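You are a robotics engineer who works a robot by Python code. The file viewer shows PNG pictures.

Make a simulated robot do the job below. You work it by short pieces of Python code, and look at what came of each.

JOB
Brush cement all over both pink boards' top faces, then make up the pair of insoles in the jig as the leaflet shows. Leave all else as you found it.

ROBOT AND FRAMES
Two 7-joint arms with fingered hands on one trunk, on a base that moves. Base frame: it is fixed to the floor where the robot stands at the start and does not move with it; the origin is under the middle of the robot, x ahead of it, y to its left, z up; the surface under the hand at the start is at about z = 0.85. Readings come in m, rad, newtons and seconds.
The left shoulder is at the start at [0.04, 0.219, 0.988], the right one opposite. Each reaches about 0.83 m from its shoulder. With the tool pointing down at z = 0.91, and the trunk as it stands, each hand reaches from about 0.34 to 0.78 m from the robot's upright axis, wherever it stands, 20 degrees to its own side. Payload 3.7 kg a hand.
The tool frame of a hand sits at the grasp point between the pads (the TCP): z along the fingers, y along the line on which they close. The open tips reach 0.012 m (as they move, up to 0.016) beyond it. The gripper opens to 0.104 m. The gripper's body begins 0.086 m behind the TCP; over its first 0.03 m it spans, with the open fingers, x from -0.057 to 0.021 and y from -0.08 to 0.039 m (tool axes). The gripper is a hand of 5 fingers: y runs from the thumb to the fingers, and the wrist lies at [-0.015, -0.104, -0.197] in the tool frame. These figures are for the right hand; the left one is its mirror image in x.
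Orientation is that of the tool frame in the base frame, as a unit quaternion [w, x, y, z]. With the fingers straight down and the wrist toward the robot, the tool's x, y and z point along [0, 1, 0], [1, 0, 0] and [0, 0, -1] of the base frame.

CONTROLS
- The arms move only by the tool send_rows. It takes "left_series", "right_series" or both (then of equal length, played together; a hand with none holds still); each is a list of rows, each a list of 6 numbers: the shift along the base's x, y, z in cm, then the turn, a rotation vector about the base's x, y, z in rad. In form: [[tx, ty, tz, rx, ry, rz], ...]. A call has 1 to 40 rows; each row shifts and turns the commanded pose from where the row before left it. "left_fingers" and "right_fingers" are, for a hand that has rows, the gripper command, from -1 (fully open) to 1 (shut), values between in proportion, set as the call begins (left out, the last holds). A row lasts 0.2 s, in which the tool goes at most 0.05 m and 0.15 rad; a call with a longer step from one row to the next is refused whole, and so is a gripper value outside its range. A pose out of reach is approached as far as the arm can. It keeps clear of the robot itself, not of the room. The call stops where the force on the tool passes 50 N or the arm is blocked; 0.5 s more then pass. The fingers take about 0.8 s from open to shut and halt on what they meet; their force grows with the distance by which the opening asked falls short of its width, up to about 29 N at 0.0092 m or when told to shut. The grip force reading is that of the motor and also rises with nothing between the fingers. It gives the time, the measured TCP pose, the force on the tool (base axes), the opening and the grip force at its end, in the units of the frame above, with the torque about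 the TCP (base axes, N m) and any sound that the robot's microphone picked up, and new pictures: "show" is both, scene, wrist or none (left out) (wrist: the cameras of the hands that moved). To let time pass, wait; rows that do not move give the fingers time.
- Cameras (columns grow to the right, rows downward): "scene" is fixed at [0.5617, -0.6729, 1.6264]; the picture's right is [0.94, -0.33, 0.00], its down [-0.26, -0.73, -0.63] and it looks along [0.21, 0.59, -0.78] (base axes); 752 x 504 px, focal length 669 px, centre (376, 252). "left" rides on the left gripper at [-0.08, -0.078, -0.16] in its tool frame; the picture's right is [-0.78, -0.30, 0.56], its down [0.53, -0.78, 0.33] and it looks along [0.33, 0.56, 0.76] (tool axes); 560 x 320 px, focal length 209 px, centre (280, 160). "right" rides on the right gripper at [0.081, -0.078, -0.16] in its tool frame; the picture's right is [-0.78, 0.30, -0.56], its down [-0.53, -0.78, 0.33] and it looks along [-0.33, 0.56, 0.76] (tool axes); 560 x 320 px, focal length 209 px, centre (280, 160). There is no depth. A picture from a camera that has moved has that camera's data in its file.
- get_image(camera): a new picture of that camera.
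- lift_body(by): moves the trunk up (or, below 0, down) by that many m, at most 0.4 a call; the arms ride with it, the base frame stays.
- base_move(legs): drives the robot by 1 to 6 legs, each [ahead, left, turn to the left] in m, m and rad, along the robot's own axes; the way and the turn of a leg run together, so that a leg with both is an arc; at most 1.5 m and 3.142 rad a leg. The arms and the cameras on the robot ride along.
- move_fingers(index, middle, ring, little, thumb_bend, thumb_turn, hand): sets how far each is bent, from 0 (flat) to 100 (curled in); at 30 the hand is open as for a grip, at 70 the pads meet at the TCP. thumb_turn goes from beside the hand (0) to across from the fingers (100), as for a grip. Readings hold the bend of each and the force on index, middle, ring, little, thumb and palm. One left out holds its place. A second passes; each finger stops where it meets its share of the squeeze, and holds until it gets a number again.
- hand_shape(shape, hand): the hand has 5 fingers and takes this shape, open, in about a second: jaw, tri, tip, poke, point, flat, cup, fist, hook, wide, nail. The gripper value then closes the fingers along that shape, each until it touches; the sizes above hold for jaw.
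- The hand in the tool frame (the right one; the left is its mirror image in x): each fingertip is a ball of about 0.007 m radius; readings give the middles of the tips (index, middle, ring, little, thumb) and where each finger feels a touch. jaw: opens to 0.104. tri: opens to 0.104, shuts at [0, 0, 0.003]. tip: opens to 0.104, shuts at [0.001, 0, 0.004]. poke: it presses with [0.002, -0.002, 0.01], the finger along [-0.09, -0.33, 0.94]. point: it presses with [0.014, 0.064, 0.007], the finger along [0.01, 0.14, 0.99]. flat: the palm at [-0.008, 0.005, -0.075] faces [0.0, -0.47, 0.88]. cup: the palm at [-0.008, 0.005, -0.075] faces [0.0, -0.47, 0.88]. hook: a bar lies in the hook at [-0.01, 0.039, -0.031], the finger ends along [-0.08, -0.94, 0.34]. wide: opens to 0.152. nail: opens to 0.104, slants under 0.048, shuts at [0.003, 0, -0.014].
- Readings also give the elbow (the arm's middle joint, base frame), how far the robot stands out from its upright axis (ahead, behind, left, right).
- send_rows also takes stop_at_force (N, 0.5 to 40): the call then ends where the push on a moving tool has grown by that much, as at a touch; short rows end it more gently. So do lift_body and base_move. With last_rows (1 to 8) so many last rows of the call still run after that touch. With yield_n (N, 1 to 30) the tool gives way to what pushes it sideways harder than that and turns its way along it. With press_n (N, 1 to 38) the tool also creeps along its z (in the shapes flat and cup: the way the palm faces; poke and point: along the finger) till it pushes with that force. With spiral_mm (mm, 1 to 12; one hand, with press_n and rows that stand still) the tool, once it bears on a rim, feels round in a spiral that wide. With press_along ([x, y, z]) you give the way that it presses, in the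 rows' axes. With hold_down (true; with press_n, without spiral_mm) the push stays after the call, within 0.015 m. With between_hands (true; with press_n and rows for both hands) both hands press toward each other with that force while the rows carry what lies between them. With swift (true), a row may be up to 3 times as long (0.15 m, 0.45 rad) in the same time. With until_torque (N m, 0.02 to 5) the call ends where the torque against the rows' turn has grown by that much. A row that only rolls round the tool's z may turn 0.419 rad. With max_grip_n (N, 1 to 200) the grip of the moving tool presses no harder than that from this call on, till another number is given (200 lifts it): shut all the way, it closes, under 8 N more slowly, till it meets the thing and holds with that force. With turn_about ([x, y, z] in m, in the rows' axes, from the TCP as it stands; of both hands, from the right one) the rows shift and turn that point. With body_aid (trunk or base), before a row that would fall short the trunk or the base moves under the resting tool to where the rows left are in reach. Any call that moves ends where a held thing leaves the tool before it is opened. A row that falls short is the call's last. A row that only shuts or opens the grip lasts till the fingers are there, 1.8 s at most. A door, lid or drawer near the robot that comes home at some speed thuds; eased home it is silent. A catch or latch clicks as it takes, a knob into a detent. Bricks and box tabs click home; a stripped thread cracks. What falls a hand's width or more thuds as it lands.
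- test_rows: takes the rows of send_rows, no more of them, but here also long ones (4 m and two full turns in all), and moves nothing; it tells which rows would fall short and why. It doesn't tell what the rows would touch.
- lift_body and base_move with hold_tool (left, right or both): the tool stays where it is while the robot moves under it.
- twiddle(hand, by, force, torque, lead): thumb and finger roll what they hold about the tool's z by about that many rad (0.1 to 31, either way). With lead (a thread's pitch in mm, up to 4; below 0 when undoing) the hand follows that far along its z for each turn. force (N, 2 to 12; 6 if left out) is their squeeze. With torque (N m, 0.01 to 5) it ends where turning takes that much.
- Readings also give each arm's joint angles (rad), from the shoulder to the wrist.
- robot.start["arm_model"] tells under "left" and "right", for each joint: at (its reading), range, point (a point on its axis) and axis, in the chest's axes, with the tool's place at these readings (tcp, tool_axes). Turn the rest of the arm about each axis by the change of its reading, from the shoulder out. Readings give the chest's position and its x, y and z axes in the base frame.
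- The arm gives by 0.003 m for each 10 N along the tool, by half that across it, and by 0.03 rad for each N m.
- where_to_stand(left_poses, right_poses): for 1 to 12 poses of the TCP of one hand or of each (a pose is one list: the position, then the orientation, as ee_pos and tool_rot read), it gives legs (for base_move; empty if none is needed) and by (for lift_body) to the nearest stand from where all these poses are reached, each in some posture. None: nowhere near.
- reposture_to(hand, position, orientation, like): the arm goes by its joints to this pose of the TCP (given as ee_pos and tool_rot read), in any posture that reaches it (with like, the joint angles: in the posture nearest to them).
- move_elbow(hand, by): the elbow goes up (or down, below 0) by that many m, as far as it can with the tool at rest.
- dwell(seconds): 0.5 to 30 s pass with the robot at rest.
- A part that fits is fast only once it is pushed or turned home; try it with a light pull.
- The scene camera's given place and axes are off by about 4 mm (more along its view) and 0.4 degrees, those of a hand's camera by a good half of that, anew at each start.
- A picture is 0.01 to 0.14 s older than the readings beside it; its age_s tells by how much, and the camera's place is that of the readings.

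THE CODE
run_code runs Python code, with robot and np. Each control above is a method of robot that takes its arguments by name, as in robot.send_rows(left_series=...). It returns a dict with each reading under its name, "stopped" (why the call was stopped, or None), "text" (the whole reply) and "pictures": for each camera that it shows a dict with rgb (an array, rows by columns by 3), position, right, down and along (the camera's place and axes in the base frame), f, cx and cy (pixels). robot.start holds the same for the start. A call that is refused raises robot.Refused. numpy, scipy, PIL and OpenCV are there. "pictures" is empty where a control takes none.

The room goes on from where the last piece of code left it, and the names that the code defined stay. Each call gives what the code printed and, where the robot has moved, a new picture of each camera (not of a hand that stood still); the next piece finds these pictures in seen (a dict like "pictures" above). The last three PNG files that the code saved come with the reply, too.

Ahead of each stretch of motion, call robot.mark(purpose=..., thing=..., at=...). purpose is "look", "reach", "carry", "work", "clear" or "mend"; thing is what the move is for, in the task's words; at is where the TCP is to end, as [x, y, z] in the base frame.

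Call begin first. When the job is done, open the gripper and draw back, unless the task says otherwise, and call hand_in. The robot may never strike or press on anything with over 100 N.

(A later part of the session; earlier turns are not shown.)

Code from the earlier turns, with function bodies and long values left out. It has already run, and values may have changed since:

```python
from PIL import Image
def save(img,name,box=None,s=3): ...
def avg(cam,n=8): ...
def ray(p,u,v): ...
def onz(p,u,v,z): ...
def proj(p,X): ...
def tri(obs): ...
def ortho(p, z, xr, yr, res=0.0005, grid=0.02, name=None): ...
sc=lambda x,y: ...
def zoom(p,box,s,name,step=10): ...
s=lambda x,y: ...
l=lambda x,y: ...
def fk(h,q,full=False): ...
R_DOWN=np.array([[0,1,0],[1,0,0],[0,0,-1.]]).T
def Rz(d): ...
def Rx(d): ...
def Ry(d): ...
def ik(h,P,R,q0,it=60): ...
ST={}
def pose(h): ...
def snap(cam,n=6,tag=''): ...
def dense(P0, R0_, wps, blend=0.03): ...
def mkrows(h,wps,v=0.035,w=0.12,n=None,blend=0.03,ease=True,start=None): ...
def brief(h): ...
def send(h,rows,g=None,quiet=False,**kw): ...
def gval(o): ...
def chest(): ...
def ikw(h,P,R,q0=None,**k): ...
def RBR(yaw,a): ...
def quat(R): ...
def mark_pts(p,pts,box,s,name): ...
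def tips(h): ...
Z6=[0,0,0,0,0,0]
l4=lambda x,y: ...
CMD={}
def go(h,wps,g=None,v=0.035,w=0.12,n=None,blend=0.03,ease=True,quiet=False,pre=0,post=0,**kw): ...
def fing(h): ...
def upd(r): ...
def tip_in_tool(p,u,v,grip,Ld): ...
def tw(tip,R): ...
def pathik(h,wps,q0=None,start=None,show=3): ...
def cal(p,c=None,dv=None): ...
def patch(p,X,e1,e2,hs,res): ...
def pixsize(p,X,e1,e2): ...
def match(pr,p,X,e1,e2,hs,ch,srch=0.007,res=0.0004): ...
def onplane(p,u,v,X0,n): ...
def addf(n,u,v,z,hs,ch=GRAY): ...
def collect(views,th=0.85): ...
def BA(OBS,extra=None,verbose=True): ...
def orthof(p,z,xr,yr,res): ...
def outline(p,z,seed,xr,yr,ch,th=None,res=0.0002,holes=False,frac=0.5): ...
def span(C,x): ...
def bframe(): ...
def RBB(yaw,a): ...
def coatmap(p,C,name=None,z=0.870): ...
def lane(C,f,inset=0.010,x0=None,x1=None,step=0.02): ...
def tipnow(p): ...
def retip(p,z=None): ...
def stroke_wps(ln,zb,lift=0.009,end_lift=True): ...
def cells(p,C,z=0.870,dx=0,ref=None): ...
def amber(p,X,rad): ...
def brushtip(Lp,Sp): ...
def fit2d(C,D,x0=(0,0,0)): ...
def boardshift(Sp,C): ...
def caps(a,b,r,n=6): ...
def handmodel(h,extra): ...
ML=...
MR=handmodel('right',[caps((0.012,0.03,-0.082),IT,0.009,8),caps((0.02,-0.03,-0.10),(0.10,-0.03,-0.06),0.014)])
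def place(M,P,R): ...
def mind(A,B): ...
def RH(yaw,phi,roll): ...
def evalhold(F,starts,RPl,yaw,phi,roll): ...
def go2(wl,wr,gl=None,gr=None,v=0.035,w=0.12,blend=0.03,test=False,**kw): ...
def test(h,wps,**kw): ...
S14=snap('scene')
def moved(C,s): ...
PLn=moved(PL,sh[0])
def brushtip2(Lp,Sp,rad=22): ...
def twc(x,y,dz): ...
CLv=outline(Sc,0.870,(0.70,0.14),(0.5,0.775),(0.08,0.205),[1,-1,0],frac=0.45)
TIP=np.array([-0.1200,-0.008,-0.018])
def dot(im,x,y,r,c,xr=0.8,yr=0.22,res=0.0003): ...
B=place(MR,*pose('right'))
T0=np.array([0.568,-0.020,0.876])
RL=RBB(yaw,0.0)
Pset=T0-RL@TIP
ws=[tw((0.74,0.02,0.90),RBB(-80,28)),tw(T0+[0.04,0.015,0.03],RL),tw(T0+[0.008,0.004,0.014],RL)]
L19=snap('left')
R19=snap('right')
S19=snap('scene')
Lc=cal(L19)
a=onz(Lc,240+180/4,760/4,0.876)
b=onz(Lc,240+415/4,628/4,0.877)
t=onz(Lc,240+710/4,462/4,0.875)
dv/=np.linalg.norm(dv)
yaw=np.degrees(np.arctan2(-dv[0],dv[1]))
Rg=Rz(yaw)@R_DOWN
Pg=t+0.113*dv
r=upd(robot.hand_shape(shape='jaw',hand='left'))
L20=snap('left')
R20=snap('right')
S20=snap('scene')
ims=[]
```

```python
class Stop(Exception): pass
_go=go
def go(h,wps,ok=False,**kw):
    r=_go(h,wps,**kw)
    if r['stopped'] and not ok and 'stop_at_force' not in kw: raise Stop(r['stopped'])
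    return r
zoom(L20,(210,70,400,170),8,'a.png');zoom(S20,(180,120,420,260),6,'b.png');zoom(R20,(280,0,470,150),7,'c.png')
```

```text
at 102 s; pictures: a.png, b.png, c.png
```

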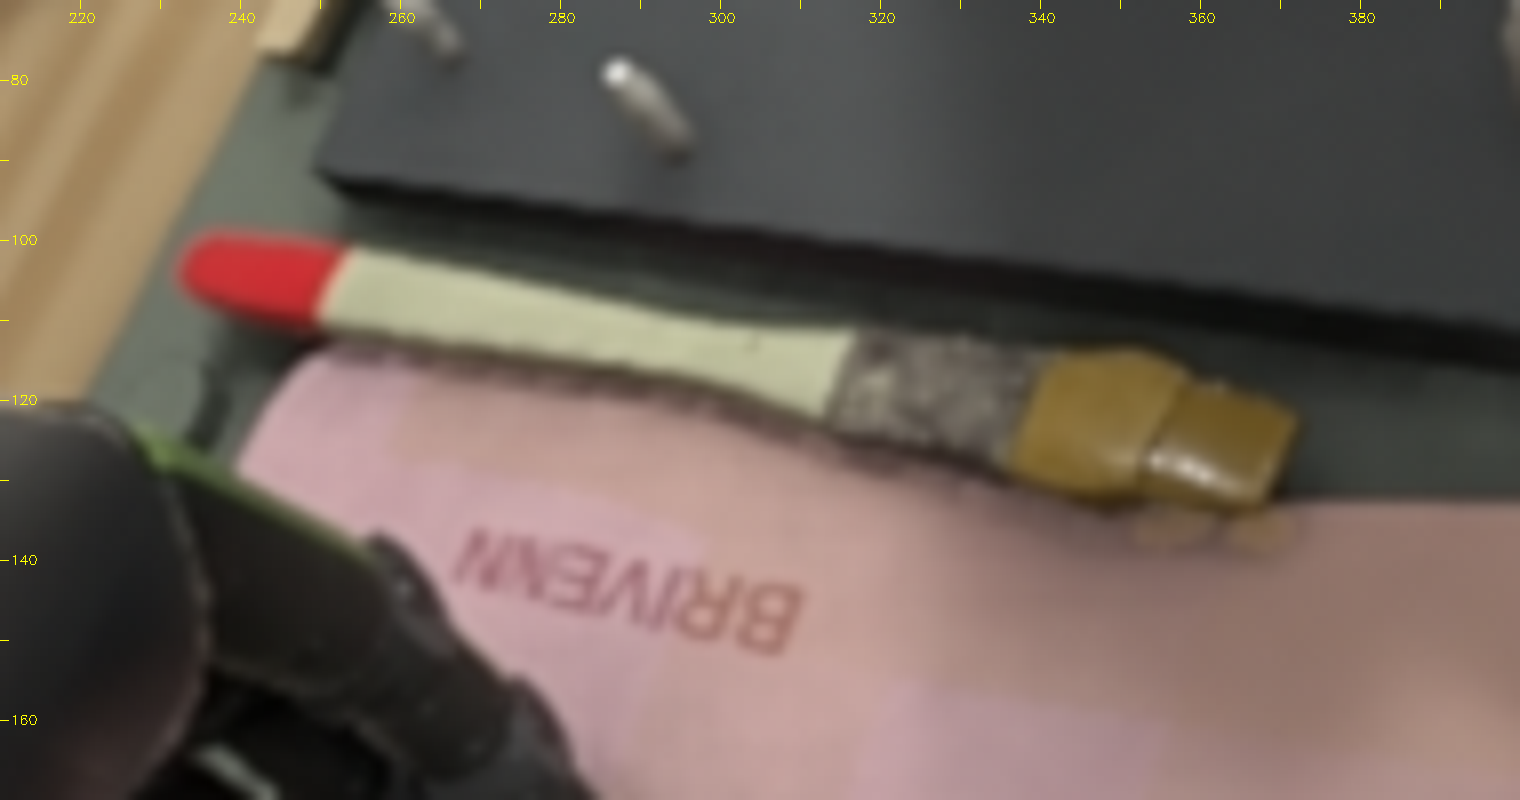

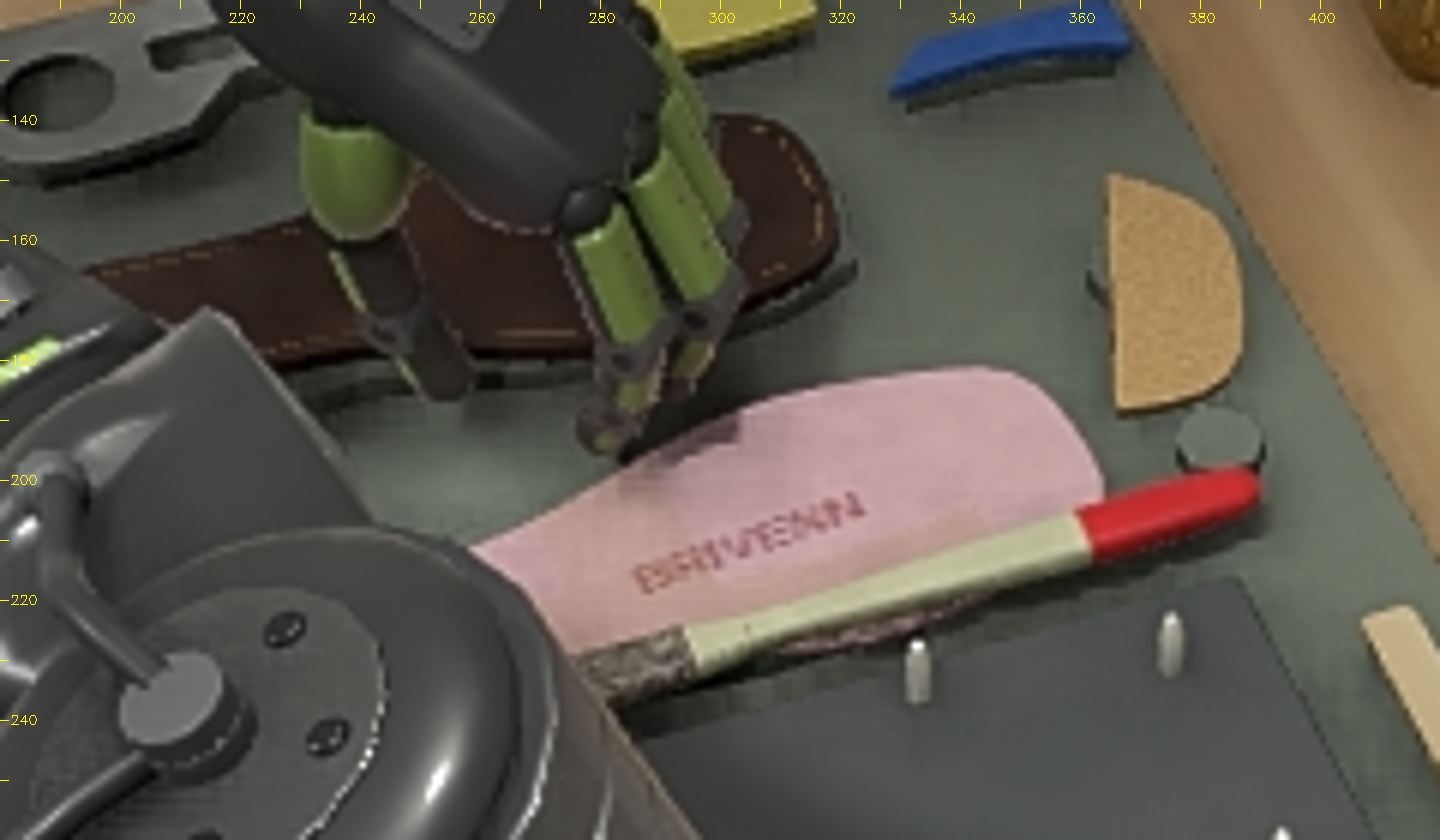

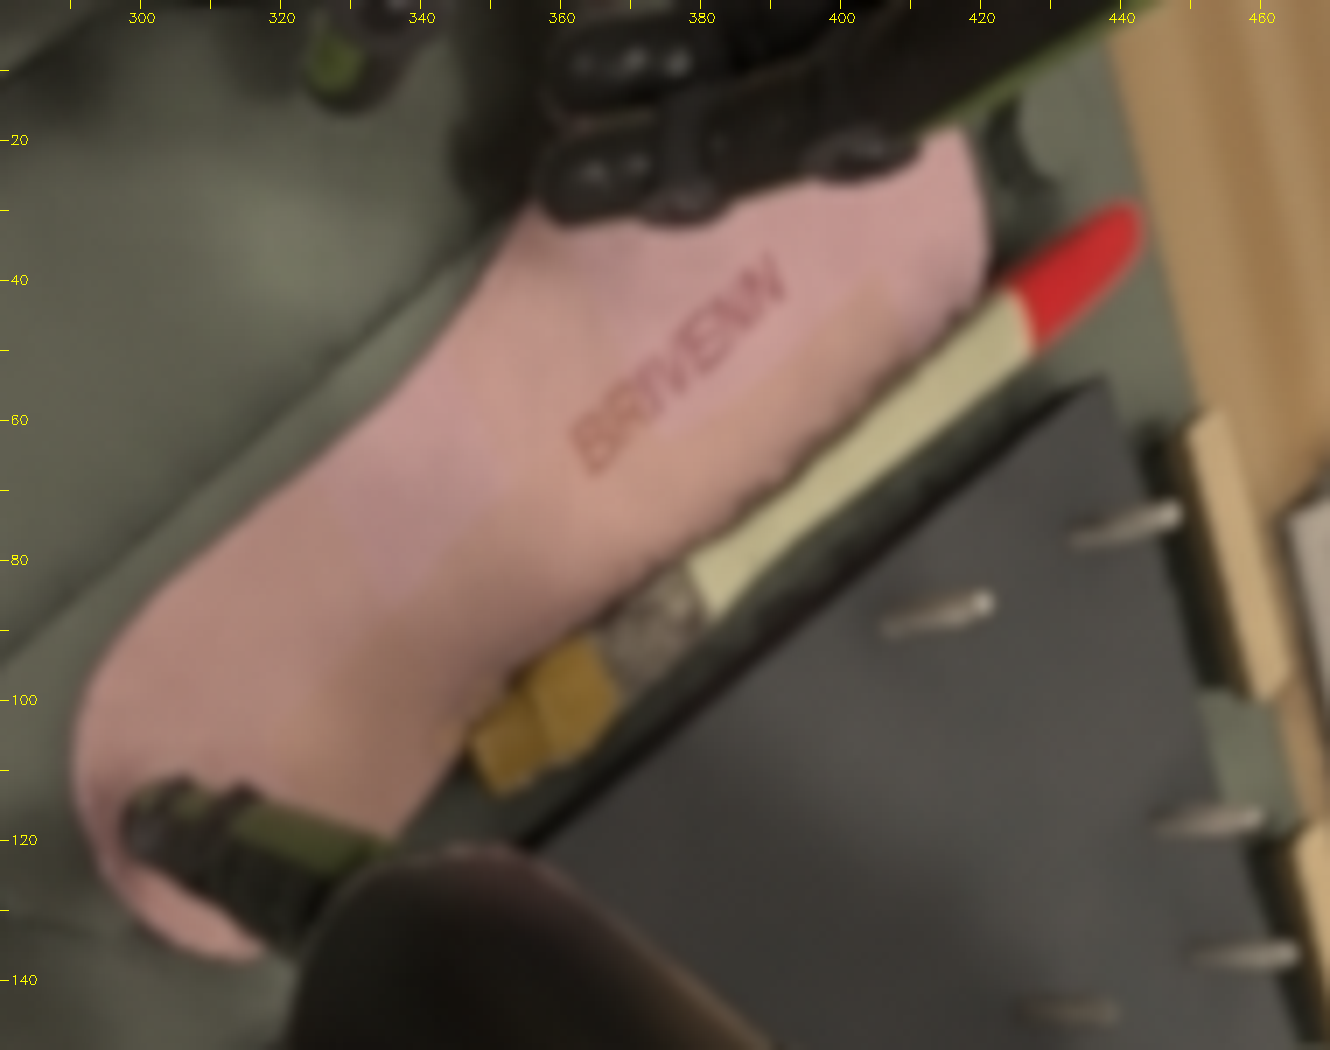

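```python
Lc,Rc,Sc2=cal(L20),cal(R20),cal(S20)
l=lambda x,y:(Lc,210+x/8,70+y/8); s=lambda x,y:(Sc2,180+x/6,120+y/6); r_=lambda x,y:(Rc,280+x/7,y/7)
for n,o in dict(end=[l(180,272),s(1258,487),r_(1135,210)],red=[l(338,282),s(1084,533),r_(1024,318)],ferr=[l(838,378),s(692,648),r_(704,588)],tip=[l(1283,460),r_(485,770)],
   jigc=[l(315,173),s(1238,575),r_(1105,375)],pin=[l(616,70),s(918,643),r_(985,603)],ped=[s(1220,440),r_(1068,130)]).items(): print(n,*tri(o))
Image.fromarray(np.hstack([ortho(p,z,(0.72,0.86),(-0.07,0.06),0.0003,0.01) for p,z in((Lc,0.868),(Sc2,0.868),(Rc,0.868))])).save('a.png')
```

```text
end [ 0.8164 -0.0107  0.8741] [array([0.5, 0.5]), array([ 0.2, -0.5]), array([0.4, 0.3])]
red [ 0.7678 -0.0146  0.877 ] [array([-0.1,  0.7]), array([ 0., -0.]), array([0.5, 0.5])]
ferr [ 0.6638 -0.019   0.8762] [array([-0.2,  0.3]), array([-0.1,  0.2]), array([0.3, 0.1])]
tip [ 0.6064 -0.023   0.8721] [array([-0.1,  0.3]), array([0.2, 0.2])]
jigc [ 0.8007 -0.0372  0.8705] [array([-0.6,  0.3]), array([-0.3,  1. ]), array([ 0.6, -0.3])]
pin [ 0.7131 -0.0501  0.8915] [array([-0.1,  0.8]), array([-0.4,  0.9]), array([ 1.4, -0.5])]
ped [0.8135 0.0114 0.8681] [array([-0.2,  0.7]), array([ 0.6, -0.9])]
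at 102 s; pictures: a.png
```

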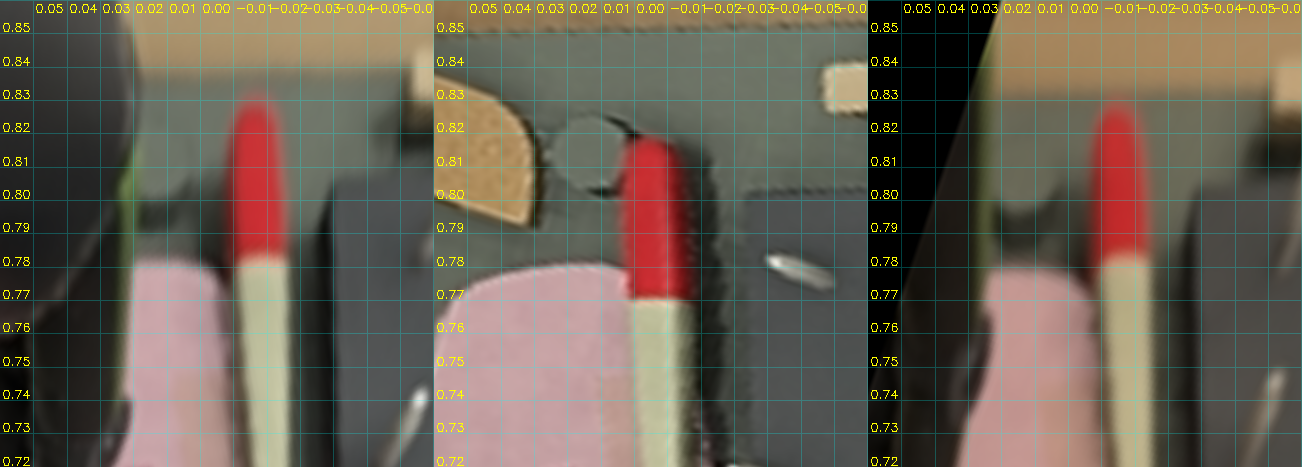

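```python
Rg=Rz(-87)@R_DOWN; Pg=np.array([0.791,-0.0118,0.8745])
robot.mark(purpose='mend',thing='brush',at=list(map(float,Pg)))
P,R=CMD['left']
go('left',[(P+[0.005,0,0.025],None),((0.77,0.0,0.915),Rg),(Pg+[0,0,0.019],Rg)],g=gval(0.0205),v=0.03,w=0.11,blend=0.015);print(ST['left_fingertips'])
L21=snap('left');R21=snap('right');S21=snap('scene')
ims=[]
for p in (L21,R21,S21):
    im=ortho(cal(p),0.874,(0.72,0.86),(-0.07,0.06),0.0003,0.01)
    for tp in tips('left'): dot(im,tp[0],tp[1],0.007,(255,255,0),0.86,0.06,0.0003)
    ims.append(im)
Image.fromarray(np.hstack(ims)).save('a.png')
mark_pts(cal(L21),tips('left'),(220,120,380,260),7,'b.png');
```

```text
t104.8 stop: None left P[ 0.7895 -0.01    0.8919] F[-0.3 -0.9 -0.5] open 0.0203 grip 0.1 ff[0.1, 0.1, 0.1, 0.0, 0.0, 0.0] q[ 1.48  0.58 -1.37  1.14  1.98 -1.31 -1.  ]
[[-0.006, 0.0172, 0.0041], [0.0106, 0.0175, 0.0044], [0.0264, 0.0176, 0.0015], [0.0431, 0.0193, -0.0115], [0.0007, -0.0173, 0.0035]]
at 105 s; pictures: scene, left, a.png, b.png
```

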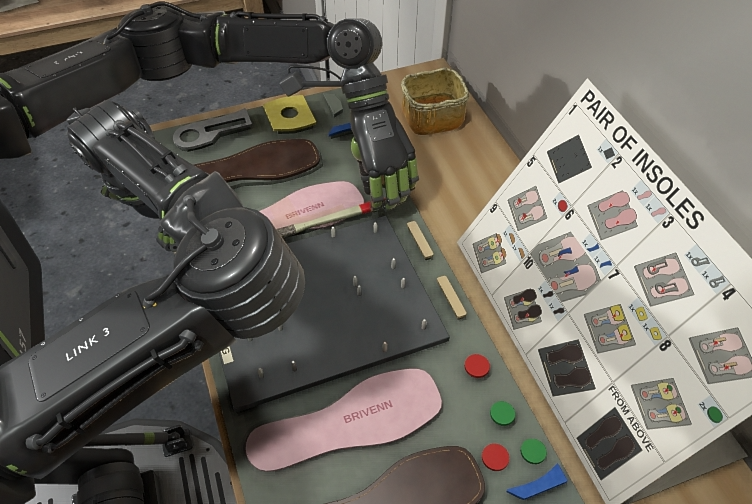

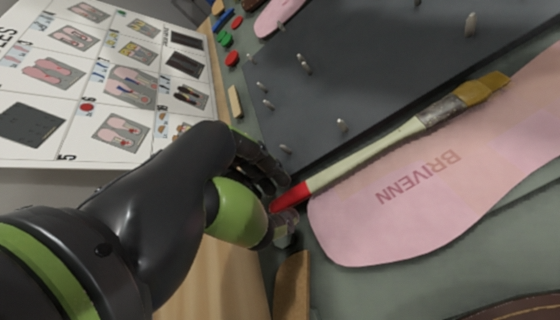

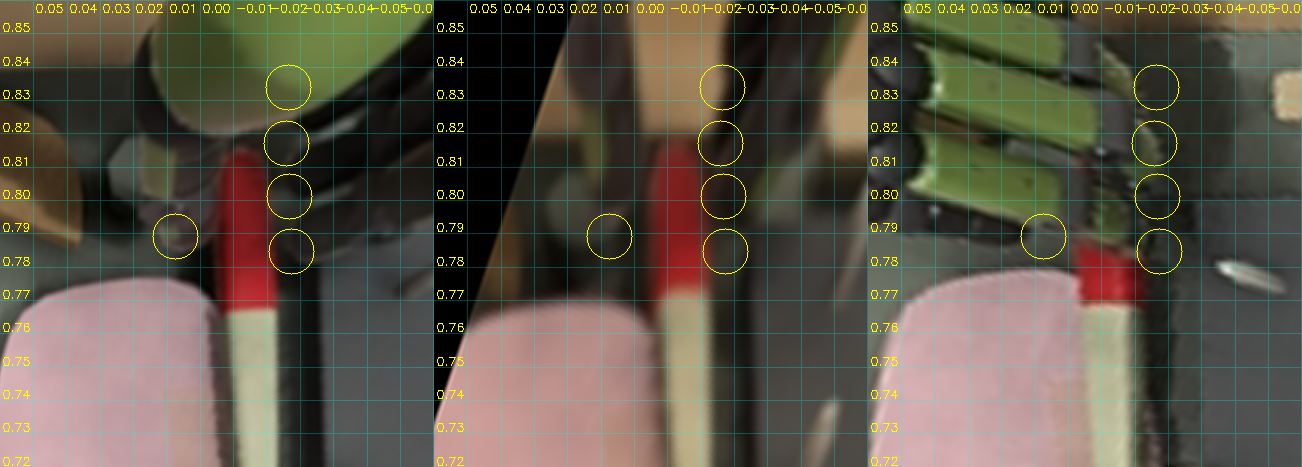

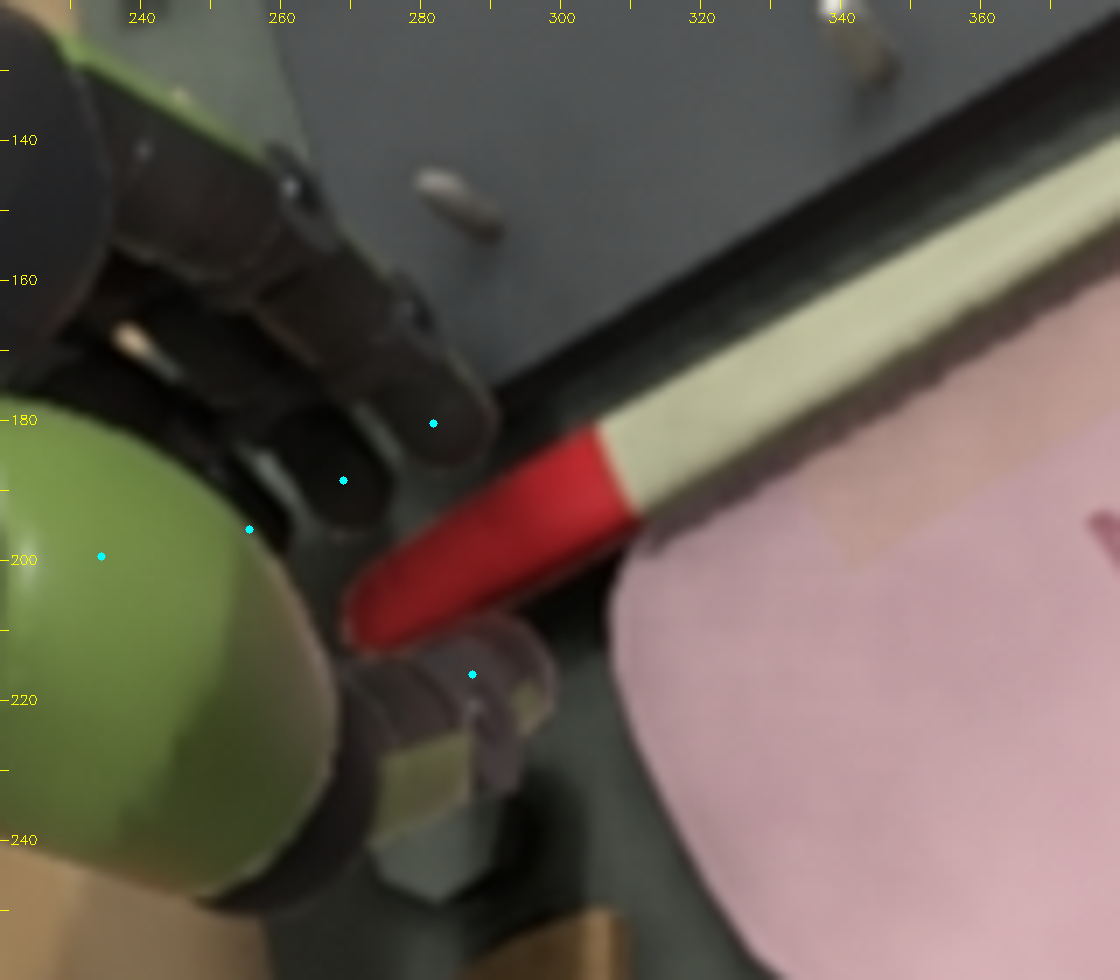

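```python
CMD['left']=None;P,R=pose('left')
r=go('left',[((P[0],-0.0124,0.886),R),((P[0],-0.0124,0.8735),R)],v=0.005,blend=0.002,stop_at_force=2.5);fing('left');print(tips('left'))
L22=snap('left',3);mark_pts(cal(L22),tips('left'),(220,120,380,260),7,'b.png');
```

```text
t106.3 stop: stopped in row 5 (left hand): the force on the tool changed by as much as was asked; the commanded pose now lies on the row's line, as far along as the tool got left P[ 0.7895 -0.0126  0.879 ] F[ 0.1  0.1 -0.2] open 0.0201 grip 0.0 ff[0.2, 0.1, 0.0, 0.1, 0.0, 0.0] q[ 1.46  0.57 -1.37  1.14  1.97 -1.29 -1.01]
  tips [-0.006, 0.0172, 0.0041] [0.0106, 0.0175, 0.0044] [0.0007, -0.0173, 0.0035] touch None
[[ 0.7845 -0.0302  0.8751]
 [ 0.8011 -0.0295  0.8747]
 [ 0.8169 -0.0286  0.8775]
 [ 0.8337 -0.0292  0.8905]
 [ 0.7891  0.0047  0.8754]]
at 106 s; pictures: scene, left, b.png
```

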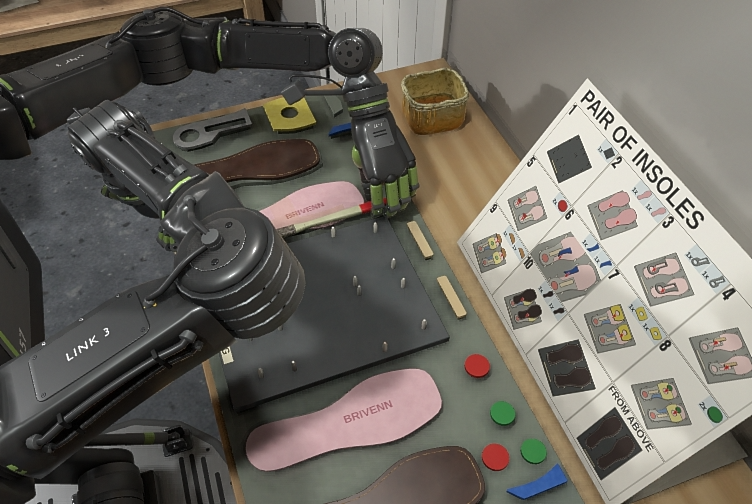

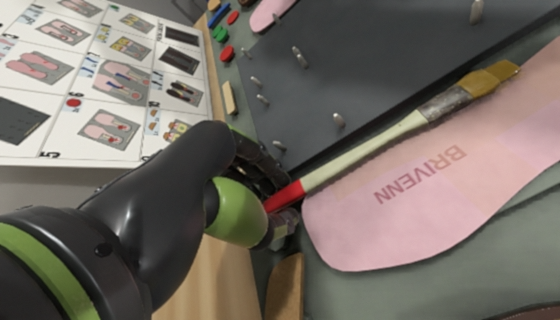

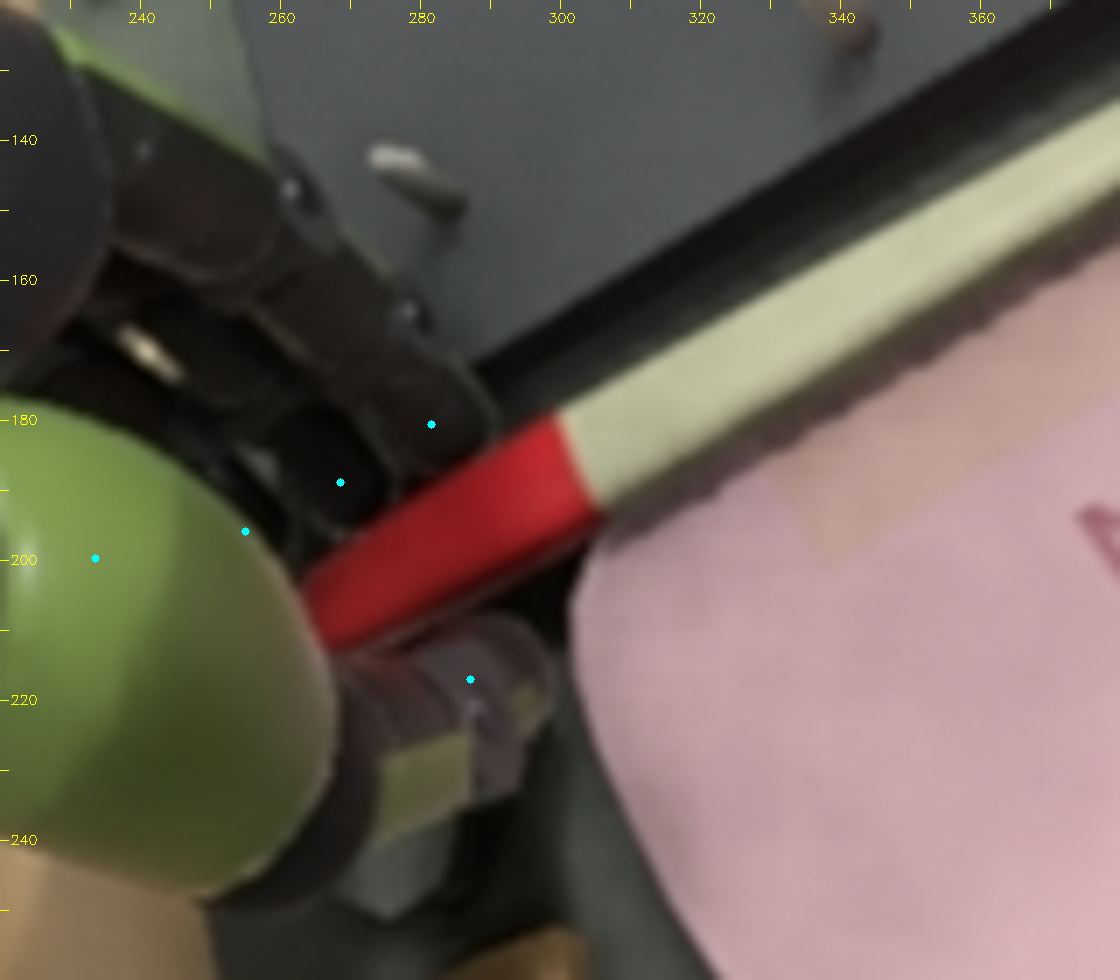

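```python
P,R=pose('left')
r=go('left',[((P[0],-0.0115,0.8745),R)],g=gval(0.0165),v=0.002,pre=1,ease=False,stop_at_force=5);fing('left');print(tips('left'))
r=send('left',[Z6]*2,g=1.0,max_grip_n=18);fing('left');print(ST['left_fingertips'])
L22=snap('left',3);mark_pts(cal(L22),tips('left'),(220,120,380,260),7,'b.png');
```

```text
t107.6 stop: None left P[ 0.789  -0.0118  0.8759] F[ 1.2 -1.   1.9] open 0.0156 grip 3.1 ff[3.1, 0.8, 0.1, 0.0, 3.4, 0.0] q[ 1.45  0.58 -1.37  1.14  1.97 -1.29 -1.02]
  tips [-0.0062, 0.0135, 0.0041] [0.0109, 0.0141, 0.0021] [-0.0004, -0.0128, 0.0017] touch [[-0.0057, 0.008, 0.0043], [0.0109, 0.0137, 0.0046], None, None, [0.0003, -0.0075, 0.0031]]
[[ 0.7836 -0.0257  0.8719]
 [ 0.8007 -0.0252  0.8739]
 [ 0.8173 -0.02    0.875 ]
 [ 0.8328 -0.0216  0.8878]
 [ 0.7878  0.0009  0.8741]]
t108.5 stop: None left P[ 0.7889 -0.0116  0.8759] F[0.7 0.2 0.6] open 0.0124 grip 18.4 ff[8.9, 4.9, 0.0, 0.0, 13.1, 0.1] q[ 1.45  0.58 -1.37  1.14  1.97 -1.29 -1.02]
  tips [-0.0058, 0.0127, 0.0039] [0.0111, 0.0121, 0.0041] [-0.0002, -0.0115, 0.0017] touch [[-0.0058, 0.009, 0.0046], [0.0102, 0.0088, 0.0046], None, None, [-0.0004, -0.0065, 0.0029]]
[[-0.0058, 0.0127, 0.0039], [0.0111, 0.0121, 0.0041], [0.0289, 0.0079, 0.0018], [0.0431, 0.0095, -0.012], [-0.0002, -0.0115, 0.0017]]
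at 109 s; pictures: scene, left, b.png
```

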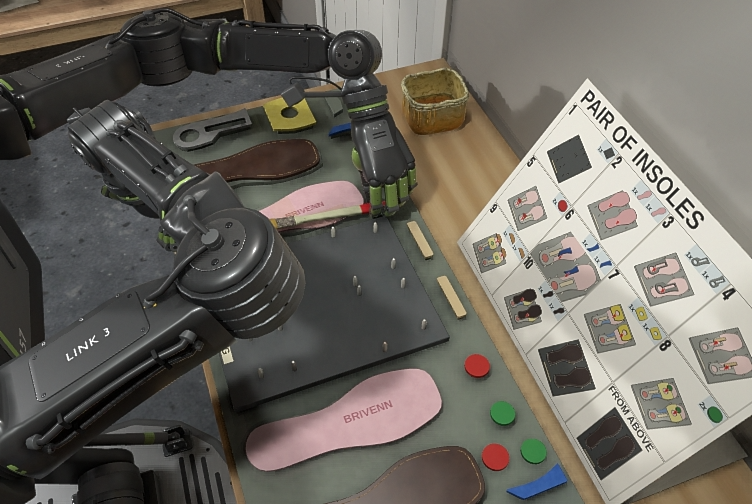

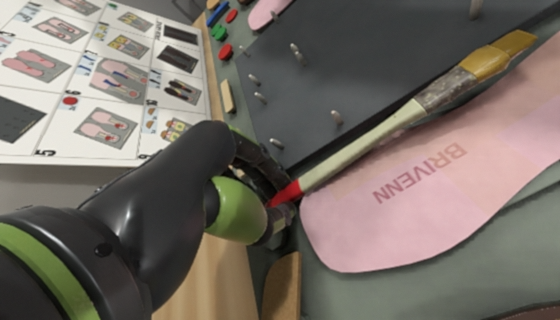

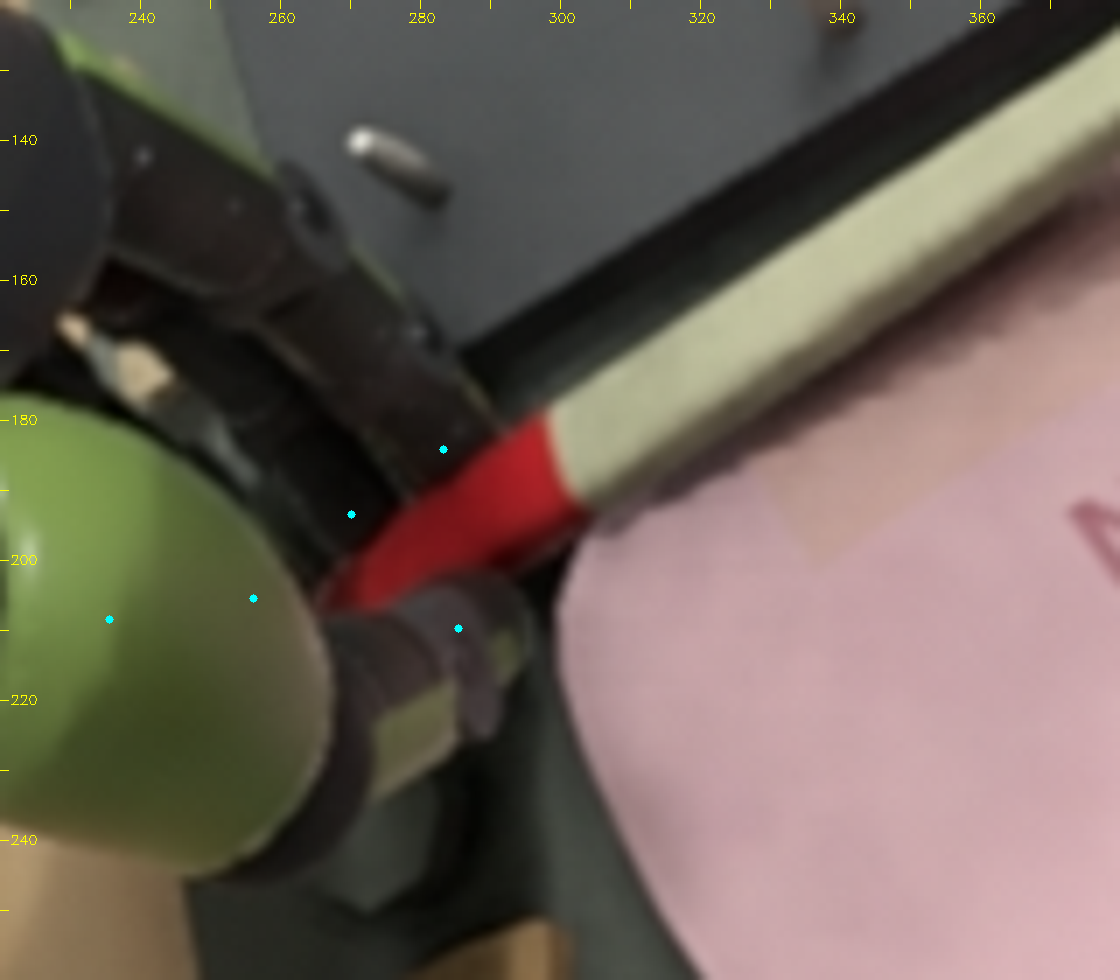

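```python
L22=snap('left');R22=snap('right');S22=snap('scene')
Lc,Rc=cal(L22),cal(R22);P,R=pose('left')
X0=P+R@np.array([-0.168,0,-0.01]);a,na=amber(Lc,X0,45);b,nb=amber(Rc,X0,30);X,res=tri([(Lc,*a),(Rc,*b)]);c=R.T@(X-P);print(X,res,c)
GR=np.array([0,0.001,0.004]);d=(c-GR)/np.linalg.norm(c-GR);TIP=c+d*0.0155;print(TIP)
CLn=outline(cal(S22),0.870,(0.70,0.14),(0.49,0.775),(0.08,0.205),[1,-1,0],frac=0.45)
sh=fit2d(CLv,CLn[CLn[:,0]>0.56],(-0.01,0.006,0.1));print(sh);CLn=moved(CLv,sh[0])
ims=[]
for yaw,T0 in((-35,(0.568,-0.018)),(-28,(0.578,-0.018))):
    T0=np.array([*T0,0.876]); dv=Rz(yaw)@np.array([0,1,0.])
    im=ortho(cal(S22),0.870,(0.5,0.76),(-0.06,0.20),0.0004,0.02)
    for x,y in np.vstack([CLn[::12],PLn[::12]]): dot(im,x,y,0.0004,(0,255,255),0.76,0.2,0.0004)
    for t in np.linspace(0,0.213,22): dot(im,*(T0+t*dv)[:2],0.003,(255,255,0),0.76,0.2,0.0004)
    Pg=T0+0.112*dv; Rg=Rz(yaw)@R_DOWN
    for t,rr in(((-0.006,0.02),.007),((0.011,0.02),.007),((0.027,0.021),.007),((0,-0.021),.0095)): dot(im,*(Pg+Rg@[t[0],t[1],0])[:2],rr,(255,0,0),0.76,0.2,0.0004)
    ims.append(im);print(mind(place(ML,Pg,Rg),place(MR,*pose('right'))))
Image.fromarray(np.hstack(ims)).save('a.png')
```

```text
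[ 0.6223 -0.0174  0.8963] [array([0.7, 0.7]), array([0.3, 0.3])] [-0.1668 -0.0044 -0.0197]
[-0.1821 -0.0049 -0.0219]
(array([-0.0155,  0.0122, -1.8427]), np.float64(0.0002783262021452352))
0.02934973494022359
0.02431053283547991
at 109 s; pictures: a.png
```

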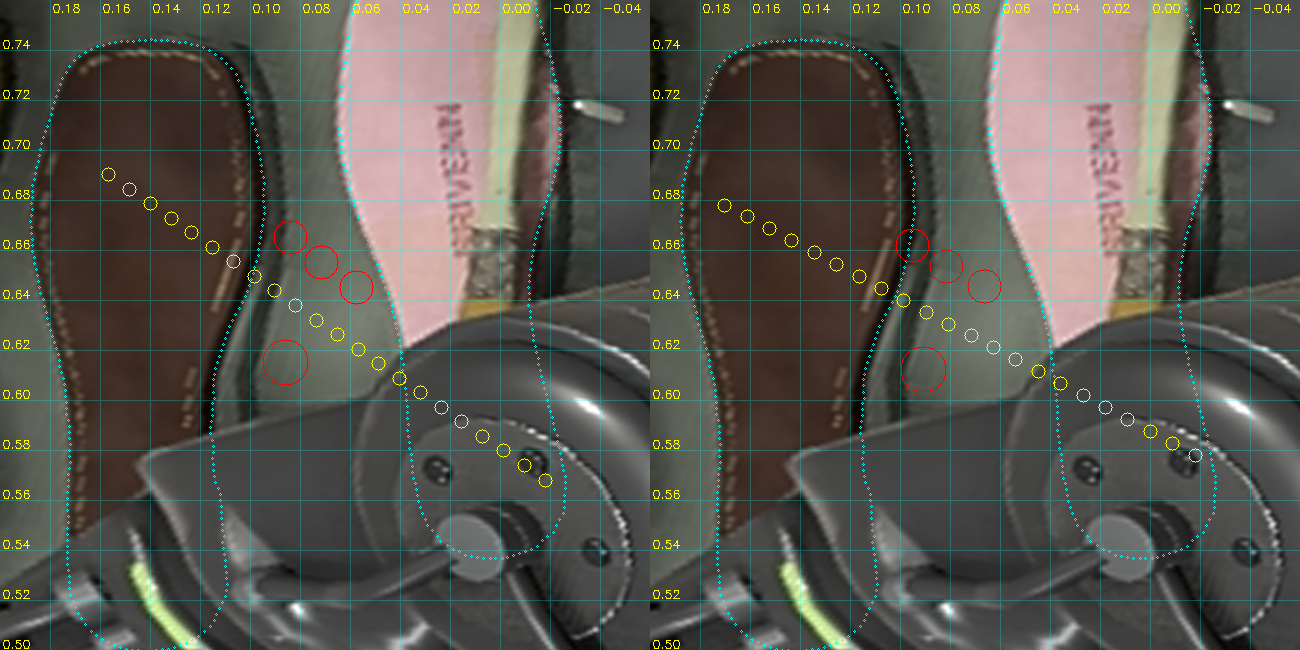

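```python
yaw=-35;T0=np.array([0.568,-0.018,0.8765]); dv=Rz(yaw)@np.array([0,1,0.])
RL=RBB(yaw,1.0); Pset=T0-RL@TIP; print(Pset,Pset+RL@GR)
robot.mark(purpose='mend',thing='brush, laid across the gap for a deeper grip',at=list(map(float,Pset)))
CMD['left']=None;P,R=pose('left')
ws=[(P+[0,0,0.022],R),tw(T0+[0.02,0.002,0.024],RBB(-62,1)),tw(T0+[0,0,0.012],RL)]
test('left',ws)
go('left',ws,v=0.022,w=0.09,blend=0.015);fing('left')
L23=snap('left',3);R23=snap('right',3)
Lc,Rc=cal(L23),cal(R23);P,R=pose('left')
X0=P+R@np.array([-0.168,0,-0.02]);a,na=amber(Lc,X0,45);b,nb=amber(Rc,X0,30);X,res=tri([(Lc,*a),(Rc,*b)]);print(X,res,R.T@(X-P))
```

```text
[0.6724 0.1327 0.8837] [0.6735 0.1327 0.8797]
every row is in reach
t111.6 stop: None left P[0.6739 0.1334 0.8955] F[ 0.3  0.3 -0.4] open 0.0120 grip 17.7 ff[8.8, 3.9, 0.0, 0.0, 13.2, 0.1] q[ 1.53  1.31 -1.47  2.13  1.28 -1.04  0.26]
  tips [-0.0077, 0.0118, 0.004] [0.0098, 0.0116, 0.0026] [-0.0013, -0.0108, 0.0022] touch [[-0.0066, 0.0081, 0.0048], [0.0099, 0.0077, 0.006], None, None, [-0.0012, -0.007, 0.0029]]
[ 0.5782 -0.004   0.8806] [array([0.3, 1.6]), array([0.8, 0.3])] [-0.1676 -0.004  -0.0124]
at 112 s; pictures: scene, left
```

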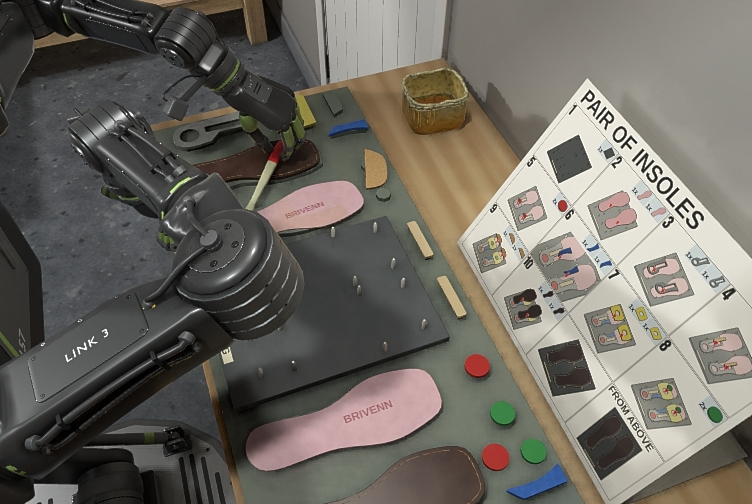

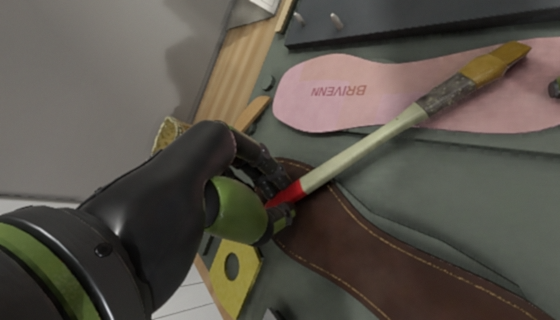

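```python
RL2=RBB(yaw,-2.0)
go('left',[(Pset+[0,0,0.0003],RL2)],v=0.004,w=0.02)
send('left',[Z6]*2,g=gval(0.028))
Rg=Rz(yaw-1)@R_DOWN;Pg=T0+0.110*dv;Pg[2]=0.8725
robot.mark(purpose='reach',thing='brush',at=list(map(float,Pg)))
go('left',[(Pset+[-0.003,-0.004,0.012],None),(Pg+[0,0,0.02],Rg)],v=0.018,blend=0.006);print(ST['left_fingertips'])
L24=snap('left');R24=snap('right');S24=snap('scene')
ims=[]
for p in (L24,R24,S24):
    im=ortho(cal(p),0.875,(0.55,0.70),(-0.03,0.13),0.0003,0.01)
    for tp in tips('left'): dot(im,tp[0],tp[1],0.007,(255,255,0),0.70,0.13,0.0003)
    for x,y in np.vstack([CLn[::12],PLn[::12]]): dot(im,x,y,0.0003,(0,255,255),0.70,0.13,0.0003)
    ims.append(im)
Image.fromarray(np.hstack(ims)).save('a.png')
mark_pts(cal(L24),tips('left'),(220,80,440,260),6,'b.png');
```

```text
t112.9 stop: None left P[0.6739 0.1329 0.8839] F[0.5 0.  6. ] open 0.0120 grip 17.9 ff[15.4, 3.8, 0.0, 0.0, 14.3, 0.0] q[ 1.5   1.31 -1.47  2.09  1.33 -1.    0.22]
t114.9 stop: None left P[0.6737 0.1337 0.887 ] F[1.  0.  1.2] open 0.0287 grip 0.0 ff[1.7, 0.0, 0.0, 0.0, 0.0, 0.0] q[ 1.5   1.31 -1.47  2.09  1.33 -1.    0.22]
t116.5 stop: None left P[0.6325 0.0732 0.8903] F[ 0.7 -0.1 -0.2] open 0.0272 grip 0.1 ff[0.1, 0.1, 0.1, 0.1, 0.0, 0.0] q[ 1.49  1.27 -1.44  2.24  1.35 -1.03  0.39]
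[[-0.0061, 0.0203, 0.0044], [0.0119, 0.0211, 0.0036], [0.0278, 0.0228, -0.0001], [0.0423, 0.0243, -0.0122], [0.0003, -0.0219, 0.0028]]
at 117 s; pictures: scene, left, a.png, b.png
```

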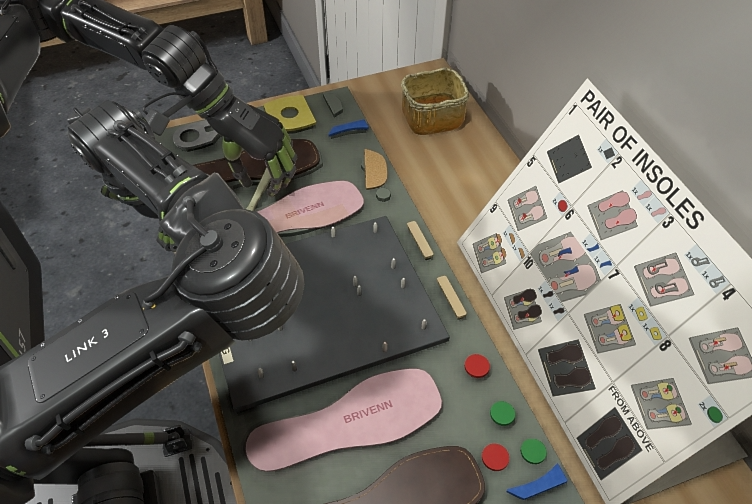

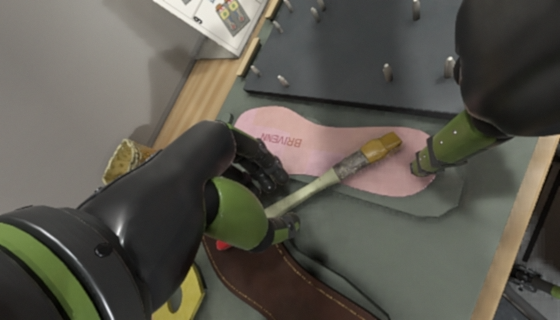

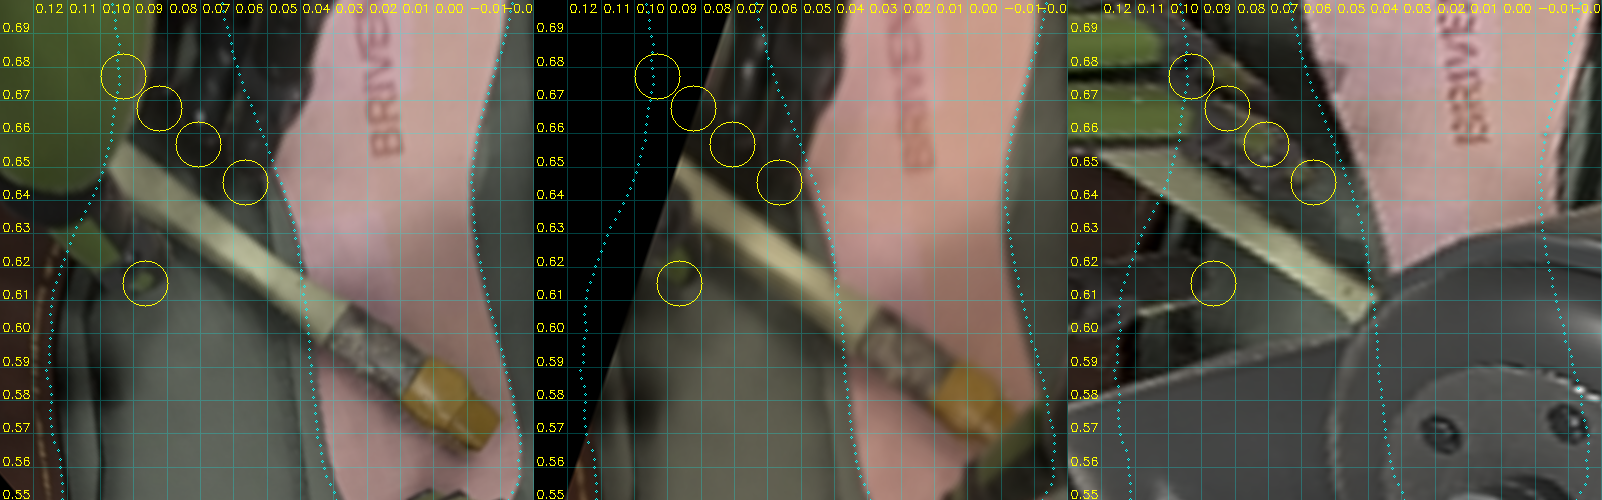

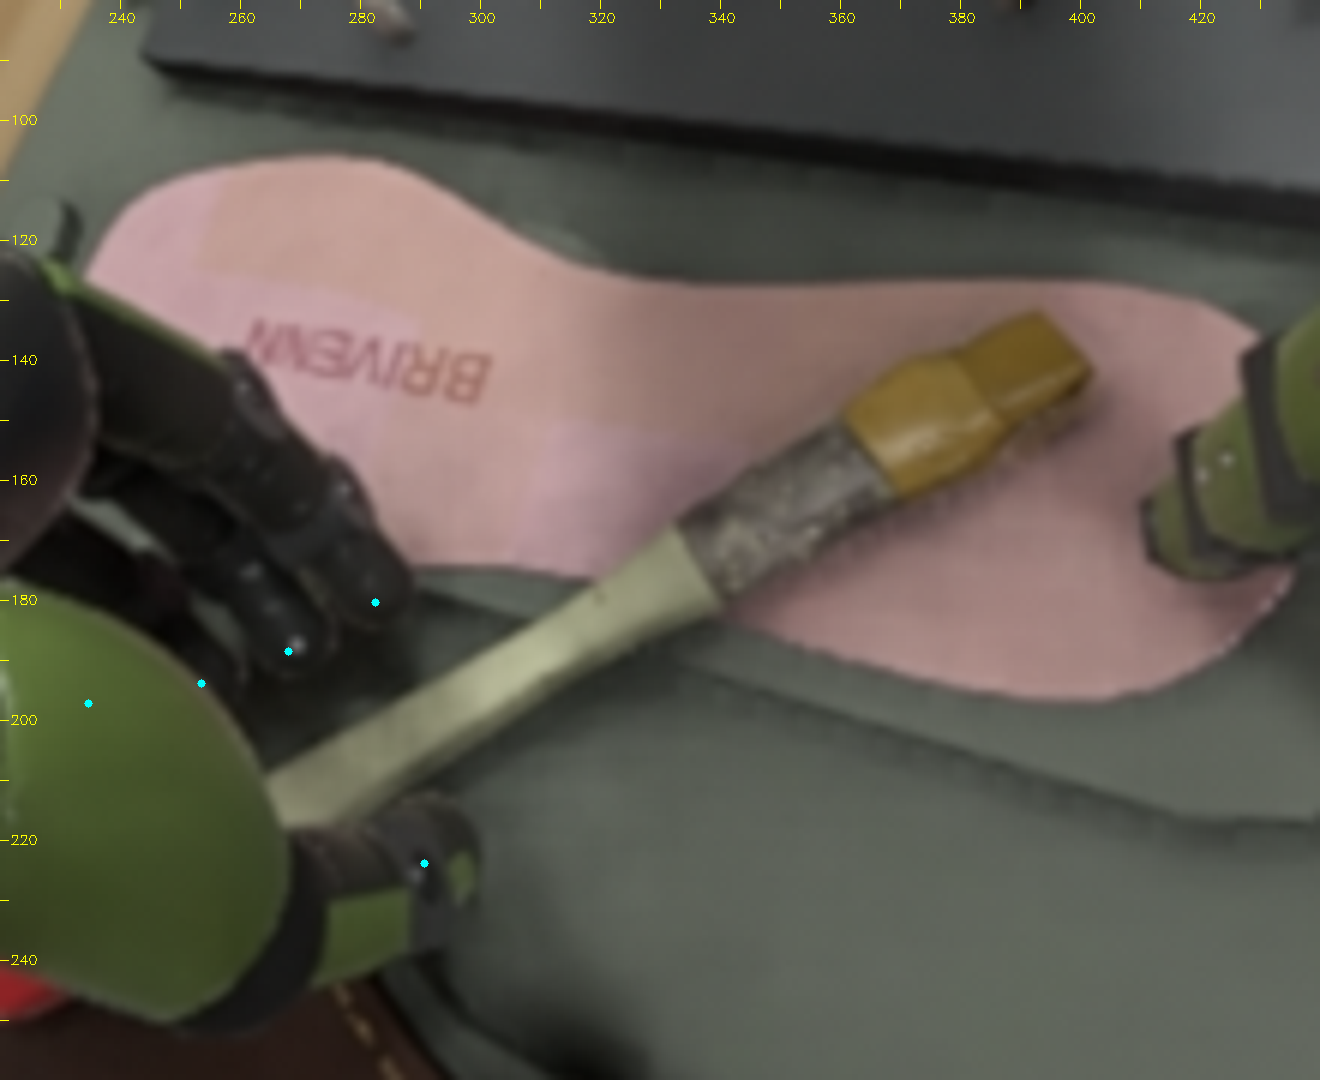

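```python
CMD['left']=None;P,R=pose('left')
r=go('left',[((0.6328,0.0725,0.8735),Rz(-35)@R_DOWN)],v=0.006,stop_at_force=4);fing('left')
r=send('left',[Z6]*2,g=1.0,max_grip_n=20);fing('left');print(ST['left_fingertips'])
L25=snap('left',3);mark_pts(cal(L25),tips('left'),(220,80,440,260),6,'b.png');
```

```text
t118.0 stop: None left P[0.6313 0.0722 0.8752] F[-1.1  1.8  3.1] open 0.0273 grip 0.0 ff[2.9, 0.1, 0.0, 0.0, 0.1, 0.0] q[ 1.45  1.28 -1.46  2.24  1.3  -0.98  0.41]
  tips [-0.0058, 0.0186, 0.0033] [0.0119, 0.0211, 0.0036] [0.0003, -0.0219, 0.0028] touch [[-0.0099, 0.0234, 0.0077], None, None, None, None]
t119.5 stop: None left P[0.633  0.0735 0.8743] F[1.  0.4 0.5] open 0.0005 grip 15.8 ff[0.1, 0.0, 0.1, 0.0, 0.0, 0.1] q[ 1.45  1.28 -1.46  2.24  1.3  -0.98  0.41]
  tips [-0.0061, 0.0058, 0.0047] [0.0112, 0.0037, 0.0033] [0.0, -0.0086, 0.0024] touch None
[[-0.0061, 0.0058, 0.0047], [0.0112, 0.0037, 0.0033], [0.0272, 0.0039, -0.0001], [0.0433, 0.0049, -0.0119], [0.0, -0.0086, 0.0024]]
at 120 s; pictures: scene, left, b.png
```

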